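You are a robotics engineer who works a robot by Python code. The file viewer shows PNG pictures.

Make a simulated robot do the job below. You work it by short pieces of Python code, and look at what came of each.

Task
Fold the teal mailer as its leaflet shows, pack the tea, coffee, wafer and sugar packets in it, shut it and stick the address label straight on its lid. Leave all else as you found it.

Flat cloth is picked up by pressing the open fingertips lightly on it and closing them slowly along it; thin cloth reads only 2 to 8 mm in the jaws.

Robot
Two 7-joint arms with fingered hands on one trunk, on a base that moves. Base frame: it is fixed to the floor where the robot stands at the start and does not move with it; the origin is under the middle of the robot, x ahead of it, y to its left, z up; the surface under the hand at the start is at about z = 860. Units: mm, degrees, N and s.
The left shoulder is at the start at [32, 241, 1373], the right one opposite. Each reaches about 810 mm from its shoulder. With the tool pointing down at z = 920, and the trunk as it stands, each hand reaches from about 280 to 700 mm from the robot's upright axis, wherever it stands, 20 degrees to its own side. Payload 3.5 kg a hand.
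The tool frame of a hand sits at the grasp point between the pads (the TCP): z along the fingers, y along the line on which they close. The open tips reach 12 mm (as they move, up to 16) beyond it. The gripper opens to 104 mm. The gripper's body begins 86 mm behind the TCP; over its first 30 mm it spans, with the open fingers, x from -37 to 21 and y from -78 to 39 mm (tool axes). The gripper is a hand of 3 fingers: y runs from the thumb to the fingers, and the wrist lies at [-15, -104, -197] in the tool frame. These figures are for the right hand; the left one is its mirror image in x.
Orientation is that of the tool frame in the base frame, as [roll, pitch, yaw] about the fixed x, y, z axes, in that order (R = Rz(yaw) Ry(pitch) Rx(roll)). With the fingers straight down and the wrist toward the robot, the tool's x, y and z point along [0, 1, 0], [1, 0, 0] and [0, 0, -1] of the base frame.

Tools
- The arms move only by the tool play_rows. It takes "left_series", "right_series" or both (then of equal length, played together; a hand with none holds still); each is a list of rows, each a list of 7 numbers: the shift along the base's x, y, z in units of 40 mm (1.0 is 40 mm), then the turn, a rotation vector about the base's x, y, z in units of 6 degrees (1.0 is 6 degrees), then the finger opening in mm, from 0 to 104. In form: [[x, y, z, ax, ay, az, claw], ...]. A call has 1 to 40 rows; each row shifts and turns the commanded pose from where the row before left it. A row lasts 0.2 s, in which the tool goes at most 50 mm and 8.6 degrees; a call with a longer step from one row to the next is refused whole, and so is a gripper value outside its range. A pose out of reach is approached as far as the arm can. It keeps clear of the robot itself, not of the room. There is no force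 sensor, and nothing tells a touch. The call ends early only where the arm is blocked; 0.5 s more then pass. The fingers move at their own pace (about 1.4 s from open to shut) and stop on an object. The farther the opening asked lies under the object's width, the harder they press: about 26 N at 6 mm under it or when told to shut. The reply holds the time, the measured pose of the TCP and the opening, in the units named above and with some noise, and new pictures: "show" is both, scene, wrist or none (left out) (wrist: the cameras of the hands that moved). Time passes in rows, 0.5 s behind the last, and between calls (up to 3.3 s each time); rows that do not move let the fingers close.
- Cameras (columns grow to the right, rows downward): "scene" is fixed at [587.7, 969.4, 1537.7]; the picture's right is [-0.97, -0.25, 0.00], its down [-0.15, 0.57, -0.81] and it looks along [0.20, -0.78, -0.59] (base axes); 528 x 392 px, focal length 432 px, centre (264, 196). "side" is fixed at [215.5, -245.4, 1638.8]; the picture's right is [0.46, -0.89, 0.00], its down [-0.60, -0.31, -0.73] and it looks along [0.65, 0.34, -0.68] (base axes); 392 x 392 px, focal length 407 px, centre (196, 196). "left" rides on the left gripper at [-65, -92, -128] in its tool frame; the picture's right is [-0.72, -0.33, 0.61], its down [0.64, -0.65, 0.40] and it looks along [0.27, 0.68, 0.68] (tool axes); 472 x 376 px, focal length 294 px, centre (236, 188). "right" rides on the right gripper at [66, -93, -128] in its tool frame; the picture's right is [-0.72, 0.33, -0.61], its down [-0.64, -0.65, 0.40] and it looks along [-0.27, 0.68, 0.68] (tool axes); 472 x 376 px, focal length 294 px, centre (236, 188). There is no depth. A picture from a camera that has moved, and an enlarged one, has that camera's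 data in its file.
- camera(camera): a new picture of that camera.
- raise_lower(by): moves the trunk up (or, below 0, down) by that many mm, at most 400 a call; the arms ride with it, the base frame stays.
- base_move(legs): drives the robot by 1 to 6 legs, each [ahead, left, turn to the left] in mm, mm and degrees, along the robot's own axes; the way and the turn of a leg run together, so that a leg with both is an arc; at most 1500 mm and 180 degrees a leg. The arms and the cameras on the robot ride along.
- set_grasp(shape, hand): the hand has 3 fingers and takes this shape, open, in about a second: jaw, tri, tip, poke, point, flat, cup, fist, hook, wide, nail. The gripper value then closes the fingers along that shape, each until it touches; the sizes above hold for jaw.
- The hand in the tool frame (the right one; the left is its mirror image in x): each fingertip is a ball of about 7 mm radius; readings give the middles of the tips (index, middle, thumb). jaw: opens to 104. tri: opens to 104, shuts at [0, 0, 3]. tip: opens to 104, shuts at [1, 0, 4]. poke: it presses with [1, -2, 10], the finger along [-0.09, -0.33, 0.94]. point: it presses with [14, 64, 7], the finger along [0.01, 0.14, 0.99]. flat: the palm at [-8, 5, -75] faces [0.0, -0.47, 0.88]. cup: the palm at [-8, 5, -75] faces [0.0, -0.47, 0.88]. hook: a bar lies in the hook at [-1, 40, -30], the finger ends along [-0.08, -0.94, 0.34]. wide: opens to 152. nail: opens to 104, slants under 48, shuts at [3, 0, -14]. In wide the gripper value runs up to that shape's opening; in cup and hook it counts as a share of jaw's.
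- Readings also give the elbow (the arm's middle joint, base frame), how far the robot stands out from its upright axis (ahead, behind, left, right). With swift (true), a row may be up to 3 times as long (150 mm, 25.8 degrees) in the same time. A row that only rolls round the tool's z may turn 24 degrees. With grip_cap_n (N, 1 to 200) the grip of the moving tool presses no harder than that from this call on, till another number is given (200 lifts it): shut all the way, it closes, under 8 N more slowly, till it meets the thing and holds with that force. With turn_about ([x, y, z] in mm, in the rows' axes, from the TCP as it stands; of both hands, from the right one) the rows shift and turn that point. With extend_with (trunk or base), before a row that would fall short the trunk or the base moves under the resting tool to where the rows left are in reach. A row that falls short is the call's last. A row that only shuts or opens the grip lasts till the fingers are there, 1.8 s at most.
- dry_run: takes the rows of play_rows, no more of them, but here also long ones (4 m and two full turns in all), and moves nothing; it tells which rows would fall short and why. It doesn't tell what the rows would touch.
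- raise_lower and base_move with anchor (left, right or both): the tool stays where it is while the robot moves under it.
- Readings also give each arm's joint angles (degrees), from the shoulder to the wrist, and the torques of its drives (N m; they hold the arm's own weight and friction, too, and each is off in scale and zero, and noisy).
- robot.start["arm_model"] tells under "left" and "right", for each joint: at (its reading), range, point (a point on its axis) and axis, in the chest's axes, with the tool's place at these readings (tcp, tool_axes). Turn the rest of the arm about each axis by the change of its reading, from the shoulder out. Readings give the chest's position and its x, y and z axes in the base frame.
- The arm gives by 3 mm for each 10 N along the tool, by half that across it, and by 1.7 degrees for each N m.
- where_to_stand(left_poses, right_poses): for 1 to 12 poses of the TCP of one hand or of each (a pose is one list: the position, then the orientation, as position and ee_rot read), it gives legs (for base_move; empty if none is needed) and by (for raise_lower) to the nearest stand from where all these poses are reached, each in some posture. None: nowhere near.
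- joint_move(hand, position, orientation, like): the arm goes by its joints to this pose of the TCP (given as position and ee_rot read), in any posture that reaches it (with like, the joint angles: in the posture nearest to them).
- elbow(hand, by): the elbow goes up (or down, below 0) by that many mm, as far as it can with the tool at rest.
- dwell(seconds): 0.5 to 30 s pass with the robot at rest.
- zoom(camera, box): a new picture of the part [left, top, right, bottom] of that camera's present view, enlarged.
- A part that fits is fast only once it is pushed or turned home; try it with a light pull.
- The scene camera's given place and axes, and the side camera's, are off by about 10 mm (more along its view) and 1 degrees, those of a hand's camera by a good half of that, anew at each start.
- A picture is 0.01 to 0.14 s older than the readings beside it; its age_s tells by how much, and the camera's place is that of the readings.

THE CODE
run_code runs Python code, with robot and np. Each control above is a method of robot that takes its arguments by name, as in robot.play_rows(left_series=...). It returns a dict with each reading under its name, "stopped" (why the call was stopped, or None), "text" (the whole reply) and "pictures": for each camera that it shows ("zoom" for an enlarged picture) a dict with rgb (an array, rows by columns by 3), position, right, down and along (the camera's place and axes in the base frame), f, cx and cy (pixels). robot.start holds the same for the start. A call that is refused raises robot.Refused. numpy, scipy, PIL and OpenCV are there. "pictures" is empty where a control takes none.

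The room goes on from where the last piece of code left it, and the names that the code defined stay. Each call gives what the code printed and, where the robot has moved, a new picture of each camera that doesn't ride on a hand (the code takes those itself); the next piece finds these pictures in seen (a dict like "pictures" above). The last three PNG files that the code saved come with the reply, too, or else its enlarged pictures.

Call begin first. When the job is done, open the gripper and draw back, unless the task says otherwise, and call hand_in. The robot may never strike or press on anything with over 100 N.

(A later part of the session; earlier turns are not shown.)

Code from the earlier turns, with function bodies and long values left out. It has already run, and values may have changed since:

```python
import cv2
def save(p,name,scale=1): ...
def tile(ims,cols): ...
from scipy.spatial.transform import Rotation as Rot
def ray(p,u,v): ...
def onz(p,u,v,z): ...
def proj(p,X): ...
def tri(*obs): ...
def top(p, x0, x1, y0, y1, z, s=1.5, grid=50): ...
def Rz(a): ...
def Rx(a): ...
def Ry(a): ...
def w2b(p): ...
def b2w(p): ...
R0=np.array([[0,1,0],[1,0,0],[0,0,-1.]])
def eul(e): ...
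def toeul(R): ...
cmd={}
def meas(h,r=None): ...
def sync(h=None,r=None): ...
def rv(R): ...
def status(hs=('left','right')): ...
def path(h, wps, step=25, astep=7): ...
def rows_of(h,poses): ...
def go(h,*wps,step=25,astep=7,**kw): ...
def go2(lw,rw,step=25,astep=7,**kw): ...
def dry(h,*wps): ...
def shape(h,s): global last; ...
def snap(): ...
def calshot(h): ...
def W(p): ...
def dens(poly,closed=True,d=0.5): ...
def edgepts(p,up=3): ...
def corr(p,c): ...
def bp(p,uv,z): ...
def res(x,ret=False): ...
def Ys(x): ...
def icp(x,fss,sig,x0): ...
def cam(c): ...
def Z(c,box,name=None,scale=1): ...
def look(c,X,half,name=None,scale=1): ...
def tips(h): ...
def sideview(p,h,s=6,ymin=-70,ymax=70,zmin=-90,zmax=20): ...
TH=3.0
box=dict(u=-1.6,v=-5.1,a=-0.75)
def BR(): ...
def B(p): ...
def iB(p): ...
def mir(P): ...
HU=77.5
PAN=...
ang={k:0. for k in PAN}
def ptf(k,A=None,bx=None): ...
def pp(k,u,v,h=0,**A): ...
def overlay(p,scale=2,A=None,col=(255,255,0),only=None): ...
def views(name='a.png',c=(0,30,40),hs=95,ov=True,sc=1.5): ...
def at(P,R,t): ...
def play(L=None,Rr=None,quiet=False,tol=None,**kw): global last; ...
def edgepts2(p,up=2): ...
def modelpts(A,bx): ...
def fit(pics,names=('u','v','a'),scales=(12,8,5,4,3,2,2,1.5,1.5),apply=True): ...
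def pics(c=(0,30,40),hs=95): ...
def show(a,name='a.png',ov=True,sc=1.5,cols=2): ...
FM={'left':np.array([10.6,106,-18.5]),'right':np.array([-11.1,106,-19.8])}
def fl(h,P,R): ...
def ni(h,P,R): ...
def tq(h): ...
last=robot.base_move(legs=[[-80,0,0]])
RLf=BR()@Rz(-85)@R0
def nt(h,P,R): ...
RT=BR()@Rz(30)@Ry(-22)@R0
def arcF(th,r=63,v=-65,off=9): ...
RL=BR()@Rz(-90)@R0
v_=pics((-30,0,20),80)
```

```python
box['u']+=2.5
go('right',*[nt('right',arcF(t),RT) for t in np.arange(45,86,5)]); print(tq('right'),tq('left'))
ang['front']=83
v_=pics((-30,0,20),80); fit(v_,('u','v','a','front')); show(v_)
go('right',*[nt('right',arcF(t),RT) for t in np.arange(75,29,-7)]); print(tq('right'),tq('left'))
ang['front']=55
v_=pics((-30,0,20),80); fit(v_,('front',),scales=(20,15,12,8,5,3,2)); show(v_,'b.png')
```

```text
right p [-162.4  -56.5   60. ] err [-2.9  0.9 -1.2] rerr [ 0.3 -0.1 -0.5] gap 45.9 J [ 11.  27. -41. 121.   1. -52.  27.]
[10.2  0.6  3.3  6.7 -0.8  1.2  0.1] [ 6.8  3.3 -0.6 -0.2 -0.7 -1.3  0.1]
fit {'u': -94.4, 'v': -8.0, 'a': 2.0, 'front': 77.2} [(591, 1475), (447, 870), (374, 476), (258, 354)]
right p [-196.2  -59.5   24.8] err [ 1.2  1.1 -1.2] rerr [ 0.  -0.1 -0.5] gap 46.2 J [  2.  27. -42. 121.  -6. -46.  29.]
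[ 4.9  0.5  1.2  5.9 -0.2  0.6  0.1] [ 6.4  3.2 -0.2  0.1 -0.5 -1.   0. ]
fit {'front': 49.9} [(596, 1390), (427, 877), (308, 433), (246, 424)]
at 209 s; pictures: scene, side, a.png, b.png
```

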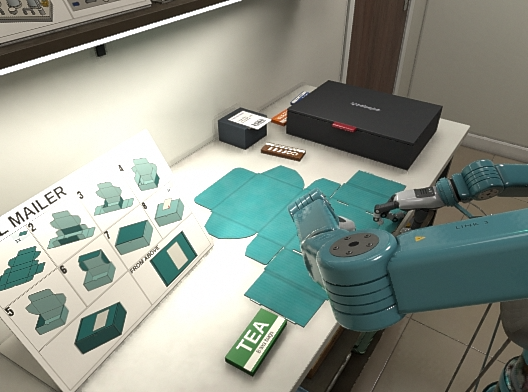

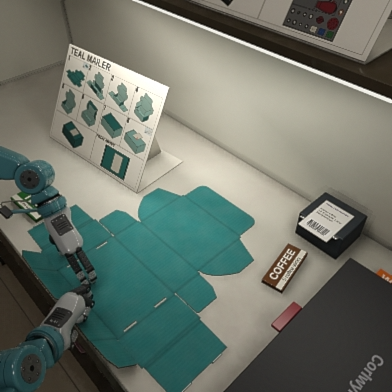

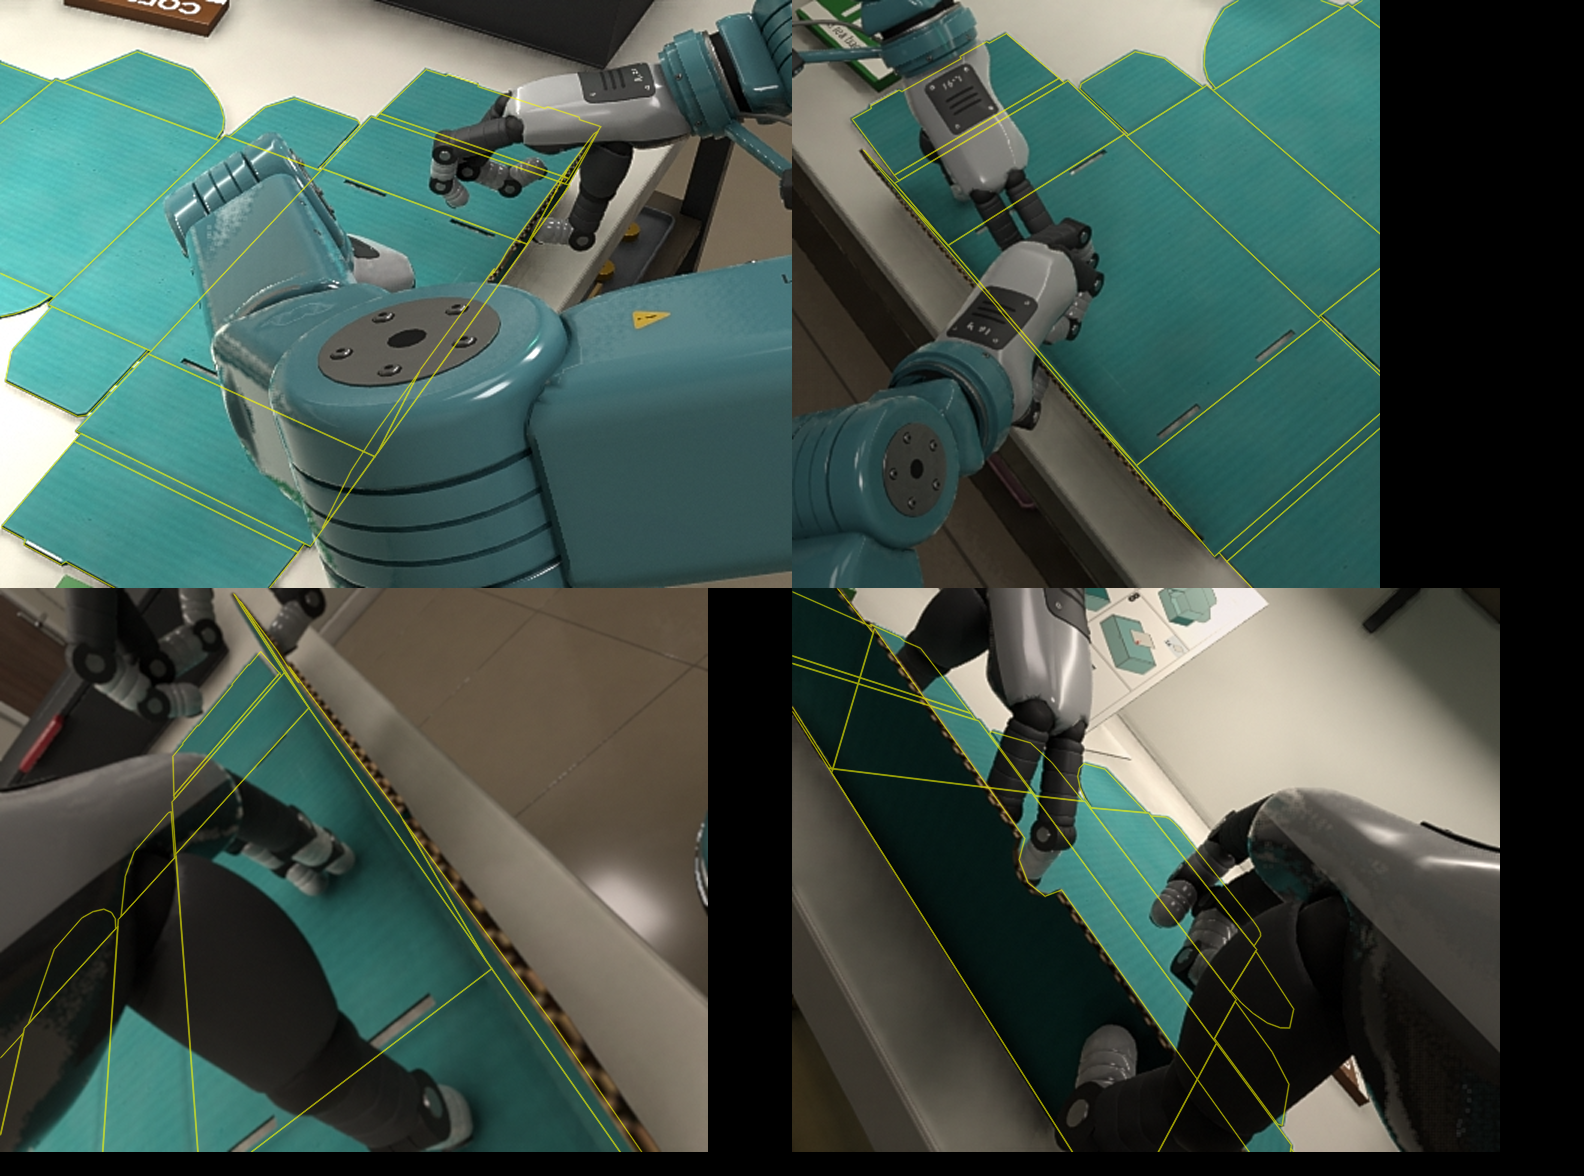

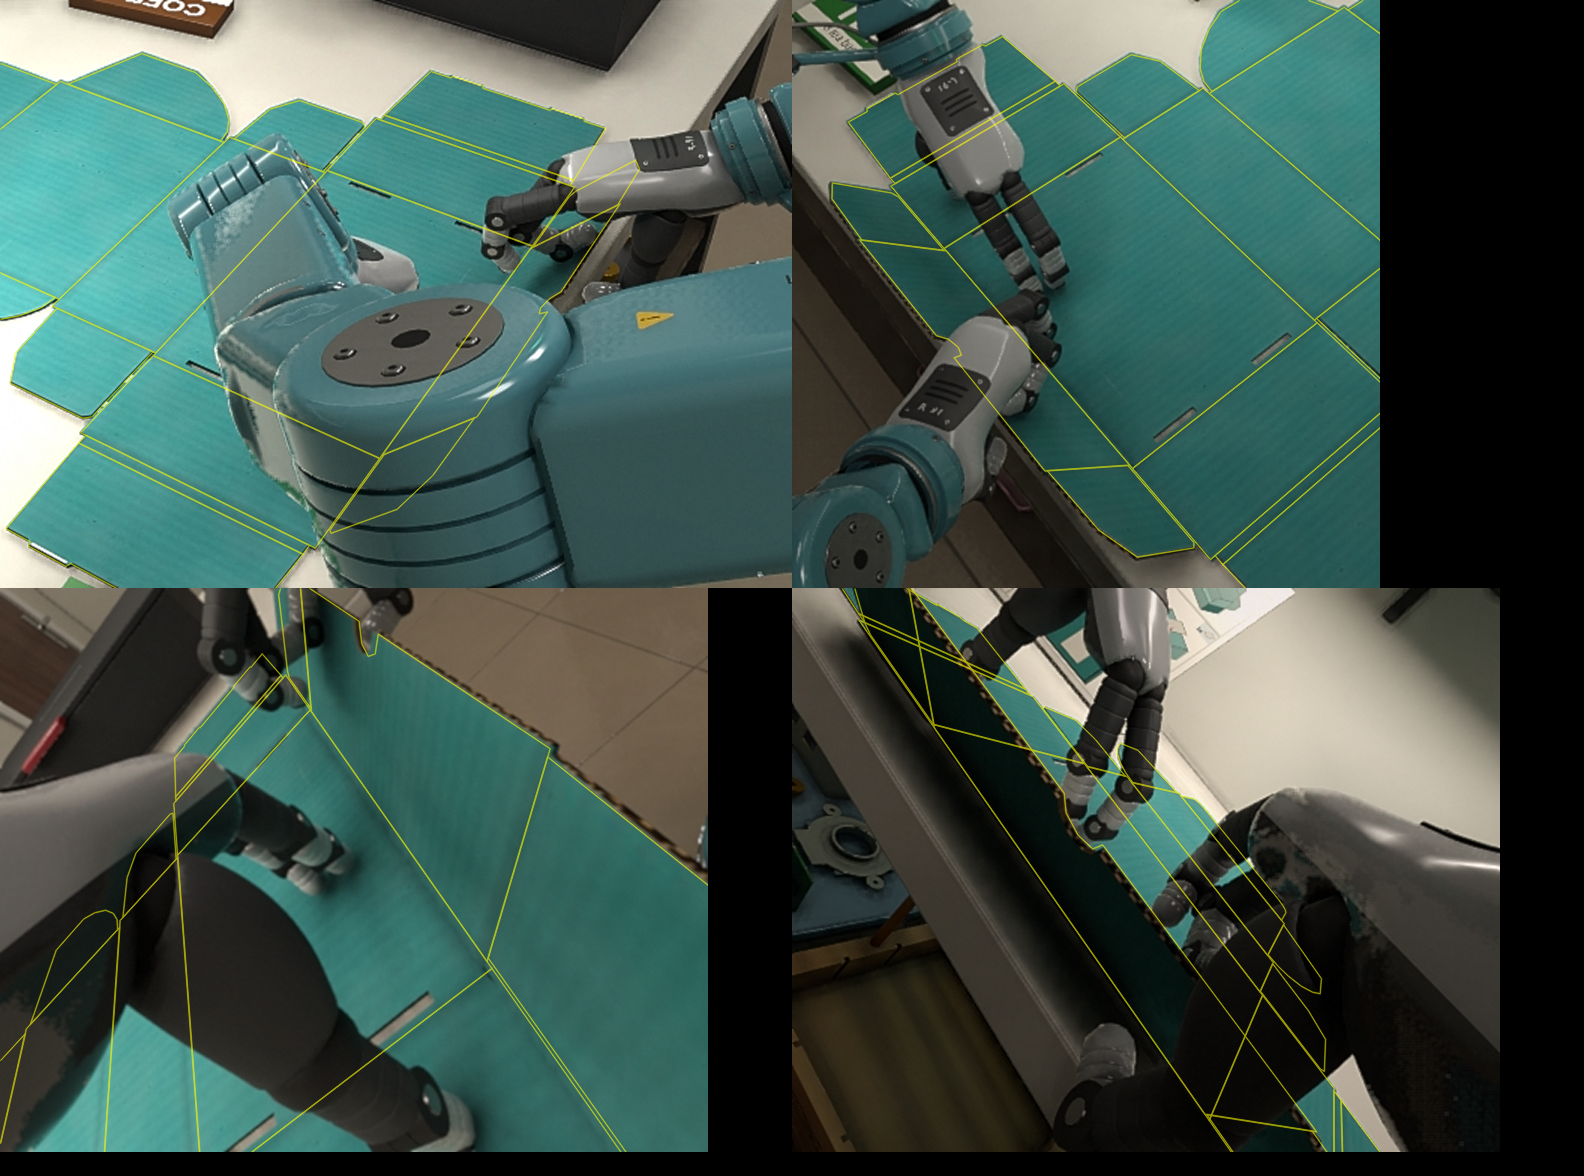

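```python
go2([(cmd['left'][0]+[0,0,30],),(B([20,110,130]),Rz(-80)@R0)],[(cmd['right'][0]+[-15,-10,0],),(cmd['right'][0]+[-15,-30,80],),(B([-60,-130,130]),Rz(30)@R0)])
last=robot.base_move(legs=[[75,0,0]]); sync(); print(b2w([*last['robot x, y, heading'][:2],860]),last['robot x, y, heading'])
v_=pics((-30,0,20),80); fit(v_,('u','v','a','front'))
RL=BR()@Rz(-90)@R0
print(dry('left',(B([122,90,100]),RL),(B([122,90,8]),RL)))
RT=BR()@Rz(35)@Ry(-12)@R0
def rotback(P,phi):  # rotate W point about the back crease by phi (floor rises)
    o=B([HU,0,TH/2]); return o+BR()@Ry(phi)@BR().T@(P-o)
PT=lambda phi,fa: rotback(pp('front',-HU-58,-60,-9,front=fa),phi)
print(dry('right',nt('right',PT(0,50)+[-20,-10,60],RT),nt('right',PT(0,50)+[-15,-10,0],RT),nt('right',PT(0,50),RT),nt('right',PT(30,62),RT),nt('right',PT(60,62),RT)))
print([iB(PT(p,62)) for p in (0,20,40,60)])
```

```text
left p [-81.6 100.4 128.4] err [-3.4 -2.2 -1.6] rerr [ 0.1 -0.2  0.3] gap 97.6 J [ 85.  34. -95.  83. 109. -49. -43.]
right p [-150.  -140.9  127.1] err [-0.1 -0.9 -2.9] rerr [-0.3  0.1 -0.1] gap 46.2 J [ 32.  35. -35. 124.  36. -85.  22.]
[-511.    2.    0.] [229.8, 331.6, -20.7]
fit {'u': -95.1, 'v': -8.9, 'a': 2.2, 'front': 45.3} [(340, 1059), (334, 684), (231, 464), (428, 554)]
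every row is in reach
left fingertips at the last pose, as now bent (base frame): [[732.0, 158.0, 865.0], [747.0, 151.0, 864.0], [777.0, 267.0, 867.0]]
right hand would fall short: row 2 (row 2: the arm would meet the robot's body; short by 5.0 mm and 0.0 degrees; another posture of the arm reaches the last pose; with extend_with the robot looks for a place from which the rows are in reach)
right fingertips at the last pose, as now bent (base frame): [[668.0, 120.0, 1062.0], [632.0, 100.0, 1087.0], [611.0, 105.0, 1050.0]]
[array([-112.7,  -60. ,   48.5]), array([-85.1, -60. , 110.7]), array([-38. , -60. , 159.7]), array([ 23.1, -60. , 189.7])]
at 219 s; pictures: scene, side, 312_zoom.png, 313_zoom.png
```

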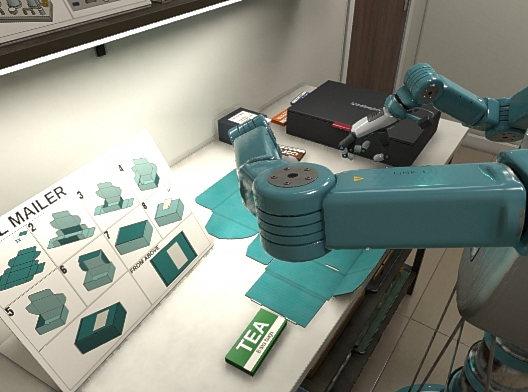

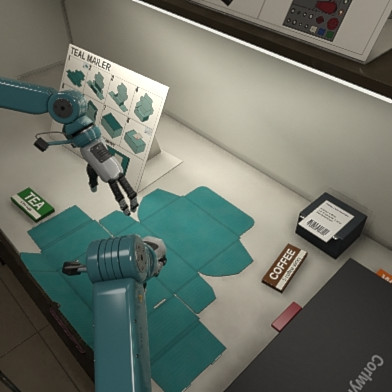

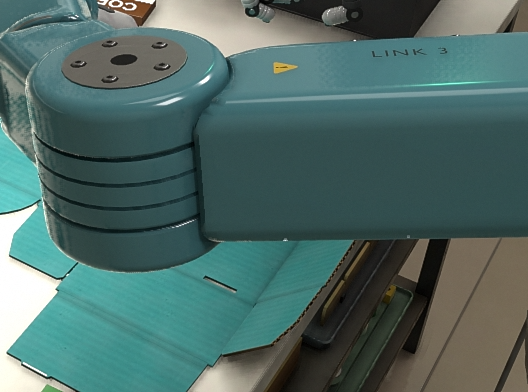

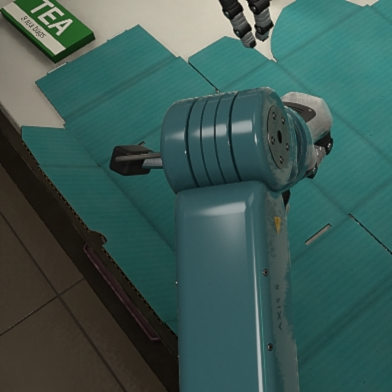

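```python
RT=BR()@Rz(45)@Ry(-10)@R0
PT=lambda phi,fa: rotback(pp('front',-HU-58,-75,-9,front=fa),phi)
print(dry('right',nt('right',PT(0,45)+[-22,-15,60],RT),nt('right',PT(0,45)+[-22,-15,0],RT),nt('right',PT(0,50),RT),nt('right',PT(30,60),RT),nt('right',PT(60,60),RT)))
go('left',(B([118,90,100]),RL),(B([118,90,25]),RL)); go('left',(B([118,90,7]),RL),step=6); print(iB(tips('left')),b2w(last['left_elbow']))
go('right',nt('right',PT(0,45)+[-22,-15,70],RT),nt('right',PT(0,45)+[-22,-15,0],RT))
go('right',nt('right',PT(0,45),RT),nt('right',PT(0,53),RT),nt('right',PT(3,58),RT),*[nt('right',PT(p,58),RT) for p in (6,9,12,16,20,24,28,32,35)],step=10); print(tq('right'),tq('left'))
v_=pics((30,0,60),95); show(v_,ov=False)
```

```text
every row is in reach
right fingertips at the last pose, as now bent (base frame): [[658.0, 117.0, 1060.0], [627.0, 91.0, 1087.0], [604.0, 91.0, 1051.0]]
left p [18.  84.6 23.6] err [-1.3 -1.  -1.4] rerr [-0.1 -0.   0.1] gap 97.6 J [ 73.  19. -91.  52. 115. -54. -71.]
left p [21.  83.9 13.3] err [ 1.7 -1.7  6.3] rerr [-1.1 -0.2  0.1] gap 97.3 J [ 71.  17. -89.  48. 116. -54. -75.]
[[114.2  31.3  11.7]
 [129.7  29.1  11.3]
 [120.3 148.7  10.4]] [-206.4  304.6  305.4]
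NOTE ['right hand out of reach, approached as far as the arm can: row 7 (row 7: joint 4 at its end (1 is at the shoulder); short by 11.0 mm and 1.0 degrees)']
right p [-206.   -80.9   96.9] err [10.3 -1.3 70.1] rerr [-0.3  0.6 -1.3] gap 46.2 J [ 10.  41. -42. 144.  22. -69.  20.]
Traceback (most recent call last):
  File "code35", line 6, in <module>
    go('right',nt('right',PT(0,45)+[-22,-15,70],RT),nt('right',PT(0,45)+[-22,-15,0],RT))
    ~~^^^^^^^^^^^^^^^^^^^^^^^^^^^^^^^^^^^^^^^^^^^^^^^^^^^^^^^^^^^^^^^^^^^^^^^^^^^^^^^^^^
  File "code7", line 62, in go
    return play(L=ps,**kw) if h=='left' else play(Rr=ps,**kw)
                                             ~~~~^^^^^^^^^^^^
  File "code17", line 18, in play
    raise RuntimeError('stopped: '+str(last['stopped']))
RuntimeError: stopped: None
at 227 s; pictures: scene, side
```

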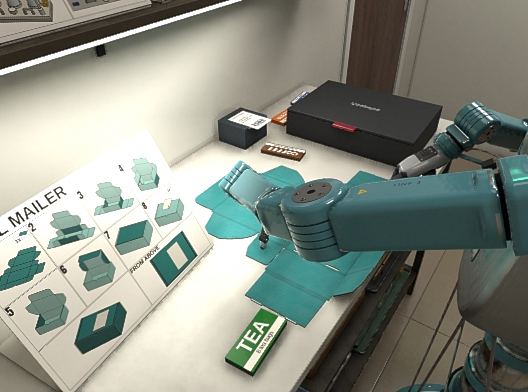

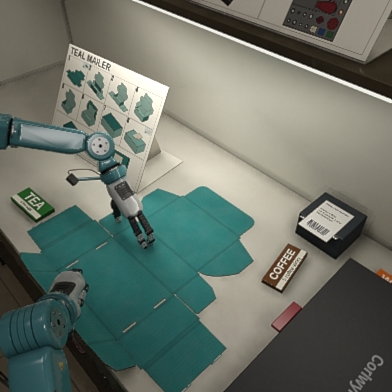

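```python
print(iB(tips('right')))
go('right',nt('right',PT(0,45)+[-17,-12,40],RT),nt('right',PT(0,45)+[-20,-15,0],RT),step=12)
go('right',nt('right',PT(0,45),RT),nt('right',PT(0,53),RT),nt('right',PT(3,58),RT),*[nt('right',PT(p,58),RT) for p in (6,9,12,16,20,24,28,32,35)],step=10); print(tq('right'),tq('left'))
v_=pics((30,0,60),95); show(v_,ov=False)
```

```text
[[ -93.5  -48.2  116.6]
 [-116.   -82.4  142.8]
 [-137.8  -89.5  107.4]]
right p [-216.3  -80.2   28.6] err [-2.  -0.6  1.8] rerr [-0.2 -0.1  0.3] gap 46.2 J [  3.  42. -46. 134.  15. -54.  16.]
right p [-126.1  -63.6  143.4] err [-1.2 -1.7  4. ] rerr [-0.1 -0.1  0.3] gap 46.2 J [ 28.  34. -40. 133.  36. -75.  15.]
[11.2  1.4  2.9  3.6 -0.5  0.8  0.1] [ 8.8  1.6  1.  -0.1 -0.5  0.1  0. ]
at 240 s; pictures: scene, side, a.png
```

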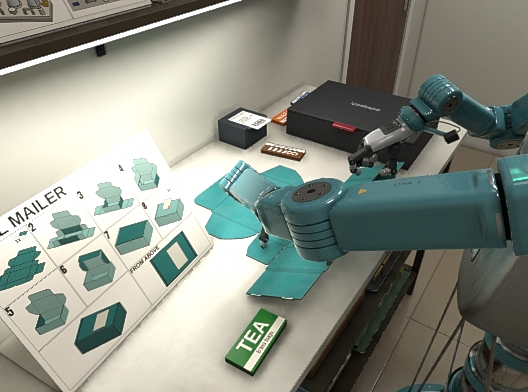

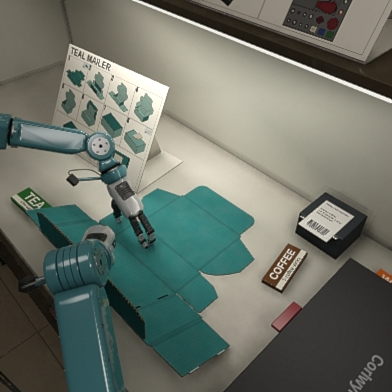

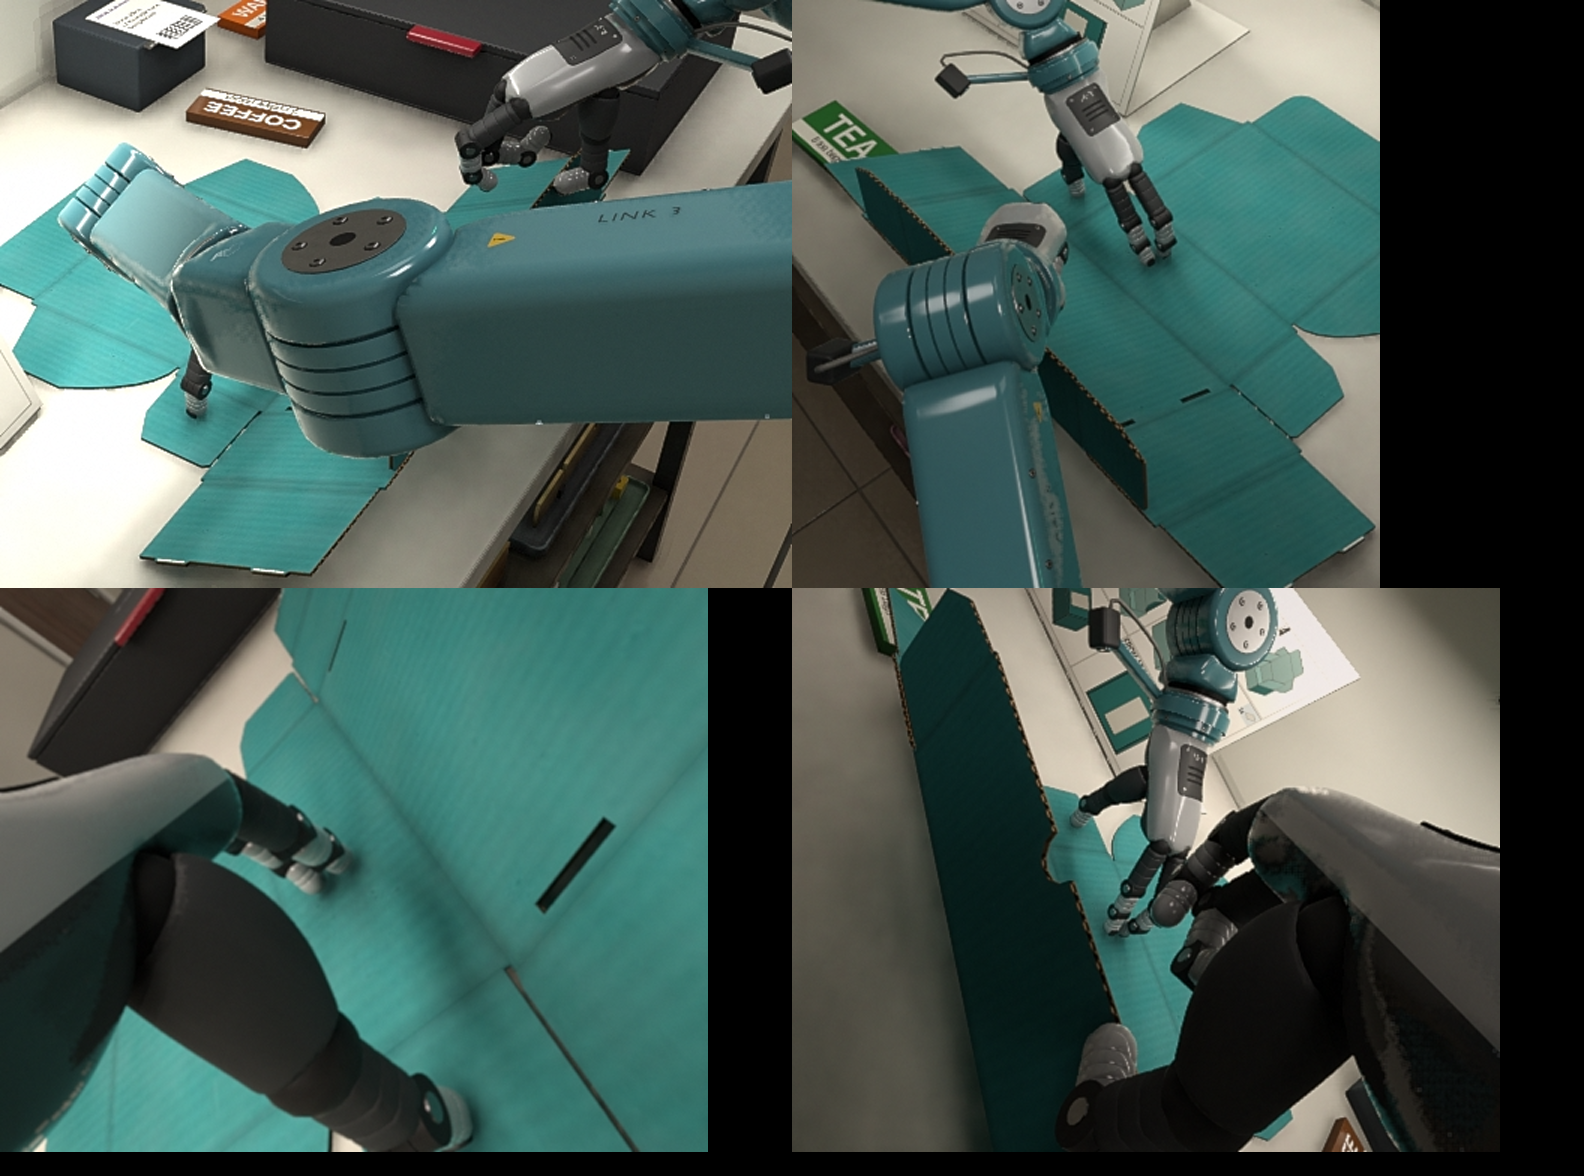

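```python
box['phi']=33.
def ptf(k,A=None,bx=None):
    A=A or ang; bx=bx or box
    par,o,ax,_=PAN[k]
    if par is None:
        o=np.array([HU,0,TH/2]); Q=Ry(bx.get('phi',0)); Rr=Rz(bx['a'])
        return Rr@Q,Rr@(o-Q@o)+np.array([bx['u'],bx['v'],bx.get('z',0.)])
    R,t=ptf(par,A,bx); o=np.array([*o,TH/2]); a=A[k]+(bx.get('phi',0) if k=='back' else 0); Q=Rot.from_rotvec(np.array([*ax,0])*a,degrees=True).as_matrix()
    return R@Q,R@(o-Q@o)+t
def inpanel(k,P):
    R,t=ptf(k); return (np.asarray(P)-t)@R-[0,0,TH/2]
ang['front']=58
fit(v_,('u','v','a','phi','front'),scales=(15,12,8,5,4,3,2,2,1.5)); show(v_); print(inpanel('front',tips('right')))
```

```text
fit {'u': -94.0, 'v': -12.2, 'a': 2.9, 'phi': 27.4, 'front': 69.2} [(554, 1185), (479, 1159), (102, 202), (247, 884)]
[[-172.7  -29.9   34.3]
 [-195.8  -64.6    9.2]
 [-157.9  -71.9   -7.9]]
at 240 s; pictures: a.png
```

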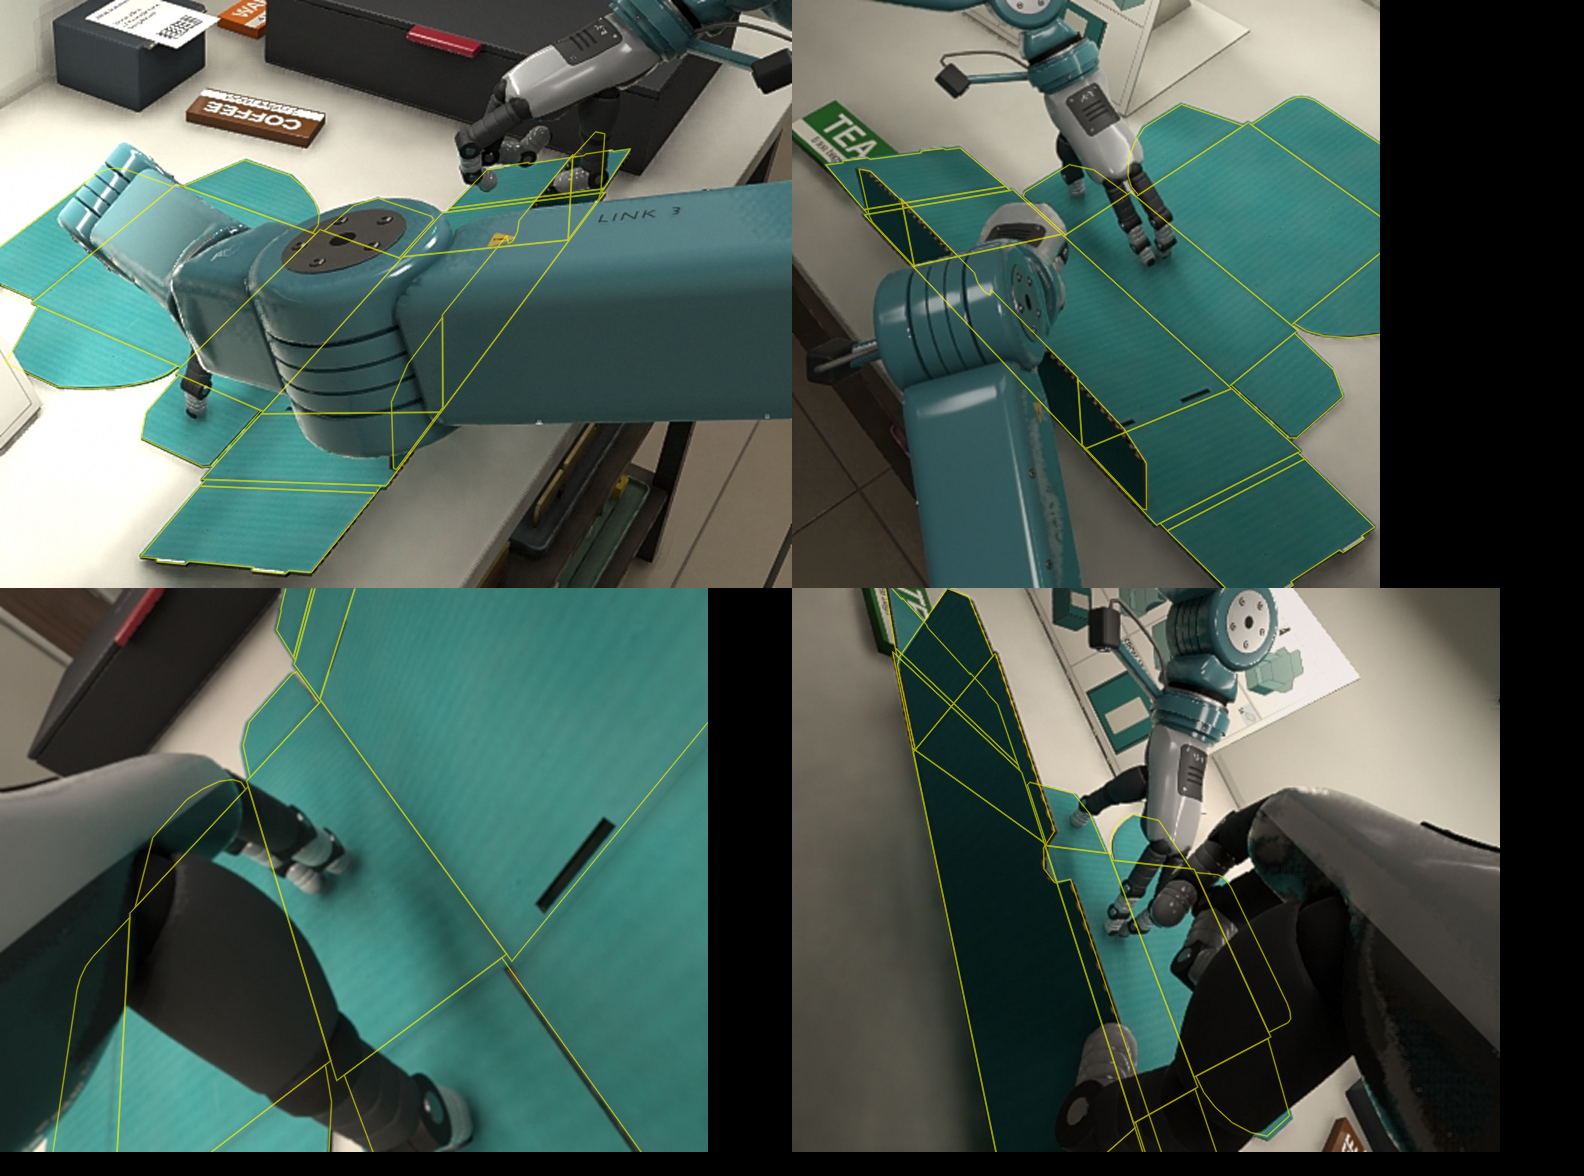

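```python
box['phi']=0
box0=dict(box); box.update(u=-95.1,v=-8.9,a=2.2)
go('right',*[nt('right',PT(p,58),RT) for p in (30,25,20,15,10,5,0)],nt('right',PT(0,45),RT),nt('right',PT(0,45)+[-22,-22,0],RT),step=10)
box.update(box0); ang['front']=45
v_=pics((0,0,30),95); fit(v_,('u','v','a','front','phi'),scales=(15,12,8,5,4,3,2,2,1.5)); show(v_); print(iB(tips('right')))
```

```text
right p [-217.7  -86.5   29.5] err [-1.4 -0.   2.7] rerr [-0.1 -0.   0.3] gap 44.8 J [  2.  43. -45. 134.  16. -53.  16.]
fit {'u': -94.2, 'v': -11.8, 'a': 2.9, 'front': 44.7, 'phi': 0.2} [(538, 1063), (614, 1040), (197, 320), (175, 508)]
[[-107.6  -48.7   49.5]
 [-129.8  -83.3   75.4]
 [-150.6  -90.7   39. ]]
at 250 s; pictures: scene, side, a.png
```

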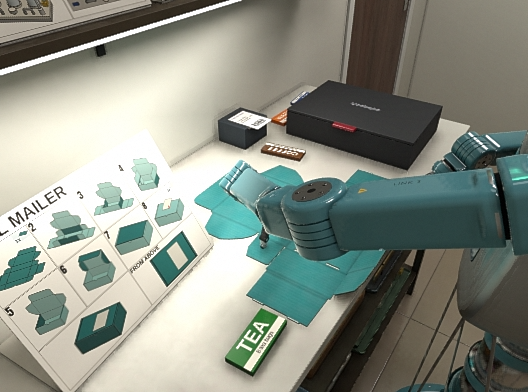

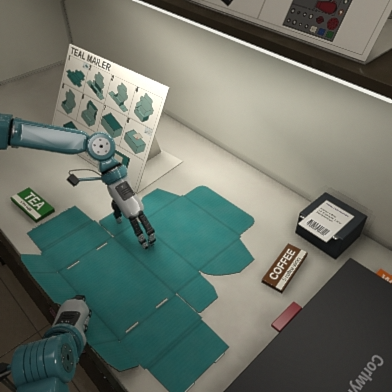

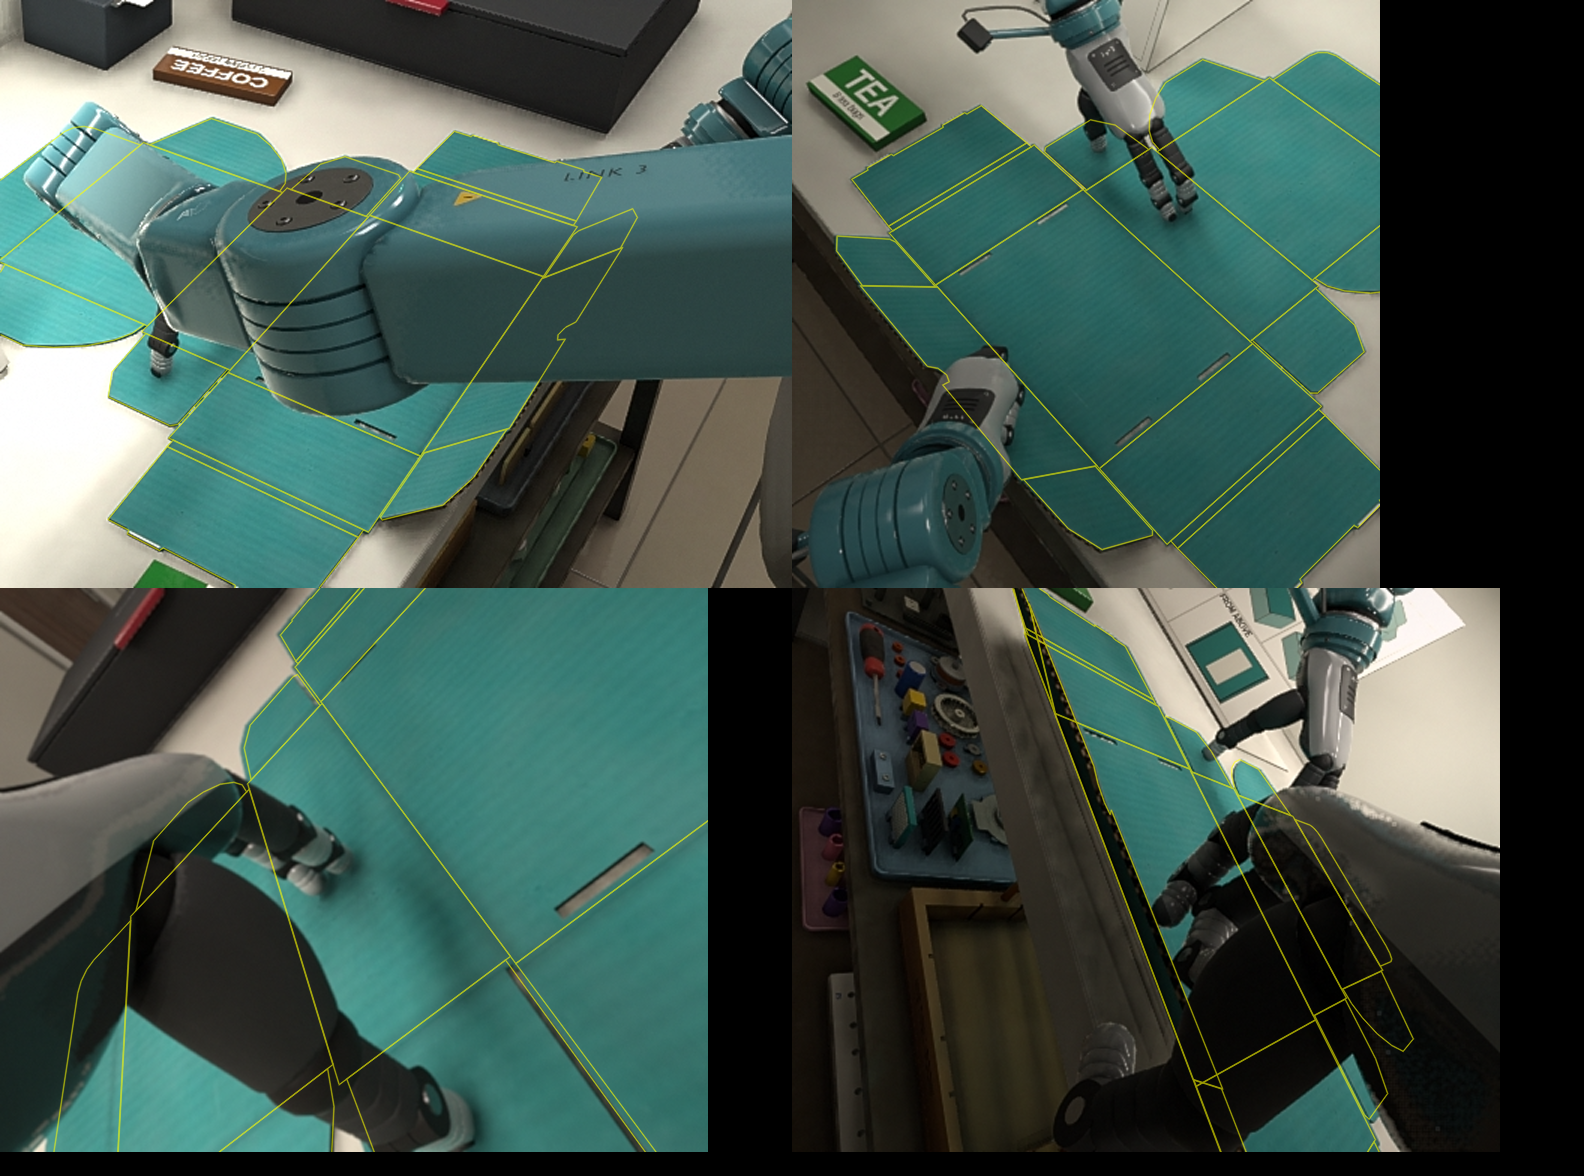

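```python
from matplotlib.path import Path as MPath
```

```text
Traceback (most recent call last):
  File "code39", line 2, in <module>
    from matplotlib.path import Path as MPath
ModuleNotFoundError: No module named 'matplotlib'
at 250 s; pictures: none, as the robot has not moved
```

```python
def lerp(g,gs,vals): 
    vals=np.array(vals,float); return np.array([np.interp(g,gs,vals[:,i]) for i in range(vals.shape[1])])
def handcaps(sh,g):
    C=[('body',(-14,28,-82),(-20,-55,-135),13,18),('body',(10,24,-82),(2,-55,-135),13,18),('flange',(-15,-66,-149),(-15,-85,-173),36,38),('wrist',(-40,-104,-197),(10,-104,-197),45,45),
       ('cam',(66,-93,-128),(74,-100,-138),16,18),('cam',(20,-72,-155),(66,-98,-138),6,6)]
    def fing(n,x0,x1,pts,y0=30):
        P=[(x0,y0,-72)]+[(x0+(x1-x0)*t,p[0],p[1]) for t,p in zip((.5,.8,1),pts)]
        for a,b,r in zip(P[:-1],P[1:],(8.5,8,7)): C.append((n+('tip' if r==7 else ''),a,b,r+.3,r))
    def thumb(pts):
        P=[(5,-32,-88)]+pts
        for a,b,r in zip(P[:-1],P[1:],((16,11),(10,9),(8,7))): C.append(('thumb'+('tip' if r[1]==7 else ''),a,b,*r))
    curl=[(33,-27),(3,-28),(-4,-47)]
    if sh in('jaw','tip') or (sh=='nail' and g>48):
        f=lerp(g,[0,40,70,104],[[38,-27,21,-2,7,4],[54,-32,43,-4,27,4],[56,-36,53,-10,42,3],[65,-38,67,-9,59,3.5]]).reshape(3,2)
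        if sh=='jaw': fing('middle',-11,-11,f); fing('index',8,6,f,27)
        else: fing('middle',-11,-9,curl); fing('index',8,0,f,27)
        t=lerp(g,[0,40,70,104],[[-36,-48,-19,-14,-7,3.5],[-43,-50,-36,-15,-27,3],[-47,-52,-49,-17,-43,2],[-53,-53,-61,-19,-59,2]]).reshape(3,2); thumb([(1,*p) for p in t])
    elif sh=='nail':
        fing('middle',-11,-9,curl); fing('index',8,2,lerp(g,[3,20,46],[[42,-35,23,-15,8.4,-13.8],[46,-38,32,-16,16.7,-12.5],[53,-42,43,-19,30.4,-14.5]]).reshape(3,2),27)
        thumb([(1.5,*p) for p in lerp(g,[3,20,46],[[-42,-50,-30,-18,-8.5,-15.5],[-44,-52,-40,-17,-18,-14.5],[-49,-52,-52,-17,-30.5,-15]]).reshape(3,2)])
    elif sh=='flat':
        fing('middle',-11,-11,[(74,-49),(96,-29),(106,-19)]); fing('index',8,12,[(68,-50),(88,-33),(96.5,-25)],27); thumb([(22,5,-72),(34,38,-56),(40,56,-47)])
    elif sh=='poke':
        fing('middle',-11,-9,curl); fing('index',8,1.4,[(27,-30),(10,-11),(0,2.5)],27); thumb([(12,-35,-50),(14,-18,-28),(10,1,-39)])
    elif sh=='point':
        fing('middle',-11,-9,curl); fing('index',8,14,[(57,-44),(64,-17),(66,-2)],27); thumb([(25,-5,-60),(28,18,-38),(17.5,32,-26)])
    S=[];N=[]
    for n,a,b,r0,r1 in C:
        a=np.array(a,float);b=np.array(b,float);k=max(2,int(np.linalg.norm(b-a)/4)+1)
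        for t in np.linspace(0,1,k): S.append([*(a+(b-a)*t),r0+(r1-r0)*t]);N.append(n)
    return np.array(S),np.array(N)
def polyd(Q,poly):
    poly=np.array(poly,float); a=poly; b=np.roll(poly,-1,0); d=b-a
    t=np.clip(((Q[:,None,:2]-a)*d).sum(-1)/(d*d).sum(-1),0,1); e=np.linalg.norm(Q[:,None,:2]-(a+t[...,None]*d),axis=-1).min(1)
    ins=np.array([cv2.pointPolygonTest(poly.astype(np.float32),(float(q[0]),float(q[1])),False)>0 for q in Q])
    return np.hypot(np.where(ins,0,e),Q[:,2]-TH/2)-TH/2
def spheres(h,sh,p,R,g):
    S,N=handcaps(sh,g); X=S[:,:3]*([1,1,1] if h=='right' else [-1,1,1]); return p+X@R.T,S[:,3],N
def clear(h,sh,p,R,g=46,A=None,bx=None,lim=6,other=None):
    X,r,N=spheres(h,sh,p,R,g); out={}
    A={**ang,**(A or {})}; bx={**box,**(bx or {})}
    def add(k,d):
        for n in set(N[d<lim]): out[str(n)+'/'+k]=int(round(d[N==n].min()))
    for k in PAN:
        Rr,t=ptf(k,A,bx); add(k,polyd((X-t)@Rr,PAN[k][3])-r)
    add('table',np.hypot(np.maximum(-211-X[:,0],0),np.maximum(X[:,2],0))-r)
    add('blackbox',np.linalg.norm(np.maximum(np.c_[np.maximum(-125-X[:,0],X[:,0]-290),X[:,1]+358,X[:,2]-112],0),axis=1)-r)
    if other is not None:
        Y,r2,N2=spheres(*other); add('otherhand',(np.linalg.norm(X[:,None]-Y,axis=-1)-r2).min(1)-r)
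    return out
def cur(h): return (h,last[h+'_shape'],cmd[h][0],cmd[h][1],cmd[h][2])
box['phi']=0
def PF(phi,fa,r=30,v=-60): return rotback(pp('front',-HU-r,v,-9.5,front=fa),phi)
def RF(phi): return BR()@Rz(np.interp(phi,[0,30],[35,25]))@Ry(np.interp(phi,[0,30,60],[-15,-5,0]))@R0
for phi,fa in ((0,45),(10,52),(20,53),(30,54),(45,54),(60,54)):
    print(phi,iB(PF(phi,fa)),clear('right','flat',*fl('right',PF(phi,fa),RF(phi)),104,A={'front':fa},bx={'phi':phi},other=cur('left')),clear(*cur('left'),A={'front':fa},bx={'phi':phi},lim=25))
Pst=PF(0,45)+BR()@[-52,-35,22]
print(dry('right',fl('right',Pst+[0,-20,30],RF(0)),fl('right',Pst,RF(0)),*[fl('right',PF(p,53),RF(p)) for p in (0,10,20,30,45,60)]))
```

```text
0 [-105.4  -60.    16. ] {'middletip/front': 1, 'middle/front': 3} {'middletip/back': -6, 'index/back': 5, 'indextip/back': -6, 'middle/back': 5, 'middletip/lid': 20, 'middle/lid': 22, 'thumb/beL': 14, 'thumbtip/beL': -5, 'middletip/table': -4, 'thumbtip/table': -2, 'index/table': 8, 'indextip/table': -4, 'middle/table': 8, 'thumb/table': 17}
10 [-97.6 -60.   50.4] {'middletip/front': 1, 'middle/front': 6} {'middletip/back': -7, 'index/back': 5, 'indextip/back': -7, 'middle/back': 5, 'middletip/lid': 20, 'middle/lid': 22, 'thumb/beL': 14, 'thumbtip/beL': -5, 'middletip/table': -4, 'thumbtip/table': -2, 'index/table': 8, 'indextip/table': -4, 'middle/table': 8, 'thumb/table': 17}
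20 [-86.  -60.   80.4] {'middletip/front': 1} {'middletip/back': -6, 'index/back': 5, 'indextip/back': -6, 'middle/back': 5, 'middletip/lid': 20, 'middle/lid': 22, 'thumb/beL': 14, 'thumbtip/beL': -5, 'middletip/table': -4, 'thumbtip/table': -2, 'index/table': 8, 'indextip/table': -4, 'middle/table': 8, 'thumb/table': 17}
30 [-69.3 -60.  107.8] {'middletip/front': 1} {'middletip/back': -7, 'index/back': 5, 'indextip/back': -7, 'middle/back': 5, 'middletip/lid': 20, 'middle/lid': 22, 'thumb/beL': 14, 'thumbtip/beL': -5, 'middletip/table': -4, 'thumbtip/table': -2, 'index/table': 8, 'indextip/table': -4, 'middle/table': 8, 'thumb/table': 17}
45 [-36.8 -60.  142.2] {'middletip/front': 1} {'middletip/back': -6, 'index/back': 5, 'indextip/back': -6, 'middle/back': 5, 'middletip/lid': 20, 'middle/lid': 22, 'thumb/beL': 14, 'thumbtip/beL': -5, 'middletip/table': -4, 'thumbtip/table': -2, 'index/table': 8, 'indextip/table': -4, 'middle/table': 8, 'thumb/table': 17}
60 [  3.5 -60.  167. ] {'middletip/front': 1} {'middletip/back': -6, 'index/back': 5, 'indextip/back': -6, 'middle/back': 5, 'middletip/lid': 20, 'middle/lid': 22, 'cam/feL': 19, 'thumb/beL': 14, 'thumbtip/beL': -5, 'cam/sideL': 25, 'cam/spineL': 25, 'middletip/table': -4, 'thumbtip/table': -2, 'index/table': 8, 'indextip/table': -4, 'middle/table': 8, 'thumb/table': 17}
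right hand would fall short: row 6, 7, 8, 9 (row 6: joint 4 at its end (1 is at the shoulder); short by 17.0 mm and 2.0 degrees; the last pose is in reach with the trunk moved by 50.0 mm; with extend_with the robot looks for a place from which the rows are in reach)
right fingertips at the last pose, as now bent (base frame): [[515.0, 109.0, 1023.0], [483.0, 96.0, 1056.0], [456.0, 103.0, 1023.0]]
at 252 s; pictures: scene, side
```

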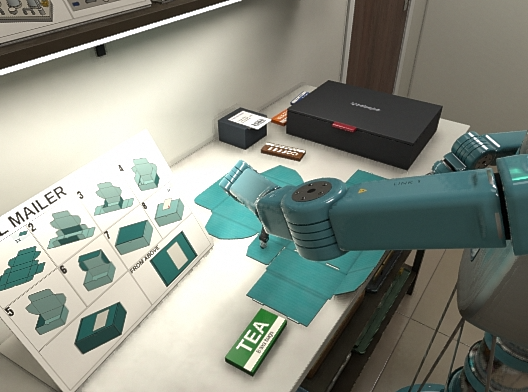

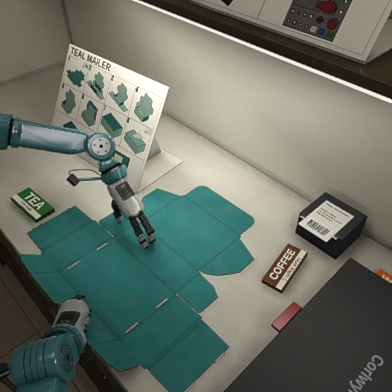

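```python
def RF(phi): return BR()@Rz(55)@Ry(np.interp(phi,[0,30,60],[-22,-18,-15]))@R0
for phi,fa in ((0,45),(10,52),(20,53),(30,54),(45,54),(60,54)):
    print(phi,clear('right','flat',*fl('right',PF(phi,fa),RF(phi)),104,A={'front':fa},bx={'phi':phi},other=cur('left')))
Pst=PF(0,45)+BR()@[-55,-40,15]
print(clear('right','flat',*fl('right',Pst,RF(0)),104,lim=20), clear('right','nail',*fl('right',Pst,RF(0)),46,lim=20))
print(dry('right',(cmd['right'][0]+[-30,-30,0],),fl('right',Pst,RF(0)),*[fl('right',PF(p,53),RF(p)) for p in (0,10,20,30,45,60)]))
print(clear('right','nail',cmd['right'][0]+[-30,-30,0],cmd['right'][1],46,lim=20),fl('right',Pst,RF(0))[0],cmd['right'][0])
```

```text
0 {'middletip/front': 1, 'middle/front': 2}
10 {'middletip/front': 1, 'middle/front': 4}
20 {'middletip/front': 1, 'middle/front': 5}
30 {'middletip/front': 1}
45 {'middletip/front': 1}
60 {'middletip/front': 1}
{} {}
every row is in reach
right fingertips at the last pose, as now bent (base frame): [[527.0, 73.0, 1004.0], [500.0, 40.0, 1027.0], [480.0, 38.0, 988.0]]
{'middletip/front': 11, 'index/front': -8, 'indextip/front': -7, 'middle/front': -7, 'middletip/feR': 14, 'middle/feR': 12} [-307.1 -190.9  -27.1] [-216.3  -86.5   26.8]
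at 255 s; pictures: scene, side
```

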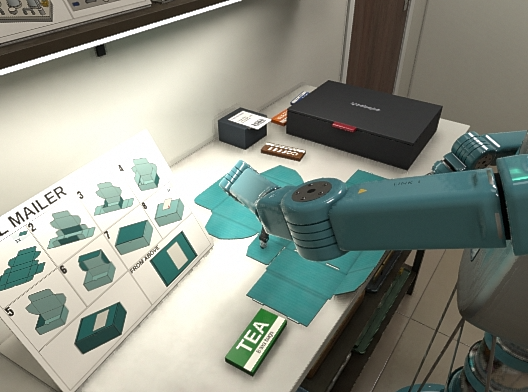

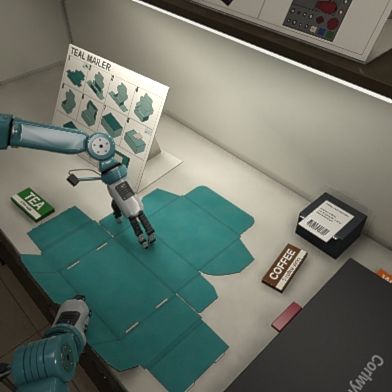

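```python
def chk(h,*wps,sh=None,lim=4,other=True,**kw):
    out={}
    for i,(p,R,g) in enumerate(path(h,wps,12,6)):
        c=clear(h,sh or last[h+'_shape'],p,R,g,lim=lim,other=cur('left' if h=='right' else 'right') if other else None,**kw)
        for k,v in c.items():
            if k not in out or v<out[k][0]: out[k]=(v,i)
    return out
Pc=fl('right',Pst+[-10,-25,10],RF(0))
w=[(cmd['right'][0]+[0,-10,32],RF(0)),(cmd['right'][0]+[-65,-50,28],RF(0)),Pc]
print(chk('right',*w)); print(dry('right',*w))
go('right',*w,step=15)
shape('right','flat'); go('right',(None,None,104,4),quiet=True); FM['right']=np.array(last['right_fingertips'][1]); print(FM)
go('right',fl('right',Pst,RF(0)),fl('right',PF(0,45)+[-18,-12,0],RF(0)),fl('right',PF(0,45),RF(0)),step=10)
go('right',*[fl('right',PF(p,min(54,48+p/3)),RF(p)) for p in np.arange(2,41,3)],step=10)
box['phi']=37; ang['front']=55
v_=pics((0,0,60),95); fit(v_,('u','v','a','front','phi'),scales=(15,12,8,5,4,3,2,2,1.5)); show(v_); print(inpanel('front',tips('right')))
```

```text
{}
every row is in reach
right fingertips at the last pose, as now bent (base frame): [[344.0, 70.0, 869.0], [314.0, 36.0, 887.0], [299.0, 37.0, 847.0]]
right p [-316.3 -217.1  -17.3] err [ 0.8 -1.2 -0.2] rerr [0.1 0.1 0.1] gap 44.6 J [-40.  71. -24. 122.  11.   9.  14.]
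right flat [[10.5, 91.2, -20.7], [-10.7, 98.6, -12.4], [48.8, 52.5, -46.4]] 95.9
{'left': array([  9.4, 106.6, -19.1]), 'right': array([-10.7, 105.9, -19.2])}
right p [-253.9 -150.9  -38.6] err [-0.  -2.4  2.9] rerr [-0.1  0.2  0.2] gap 0.0 J [ -3.  61. -54. 117.  11.  -3.  18.]
right p [-206.5 -150.9   79.1] err [-2.5 -1.3  1.5] rerr [-0.1 -0.4  0.8] gap 0.0 J [ 22.  73. -60. 136.  36. -22.  14.]
fit {'u': -93.9, 'v': -12.7, 'a': 3.1, 'front': 64.6, 'phi': 32.4} [(496, 1135), (547, 1021), (34, 195), (117, 514)]
[[-120.1  -56.   -33.6]
 [-122.2  -57.3   -9.8]
 [-123.7  -74.6  -83.9]]
at 274 s; pictures: scene, side, a.png
```

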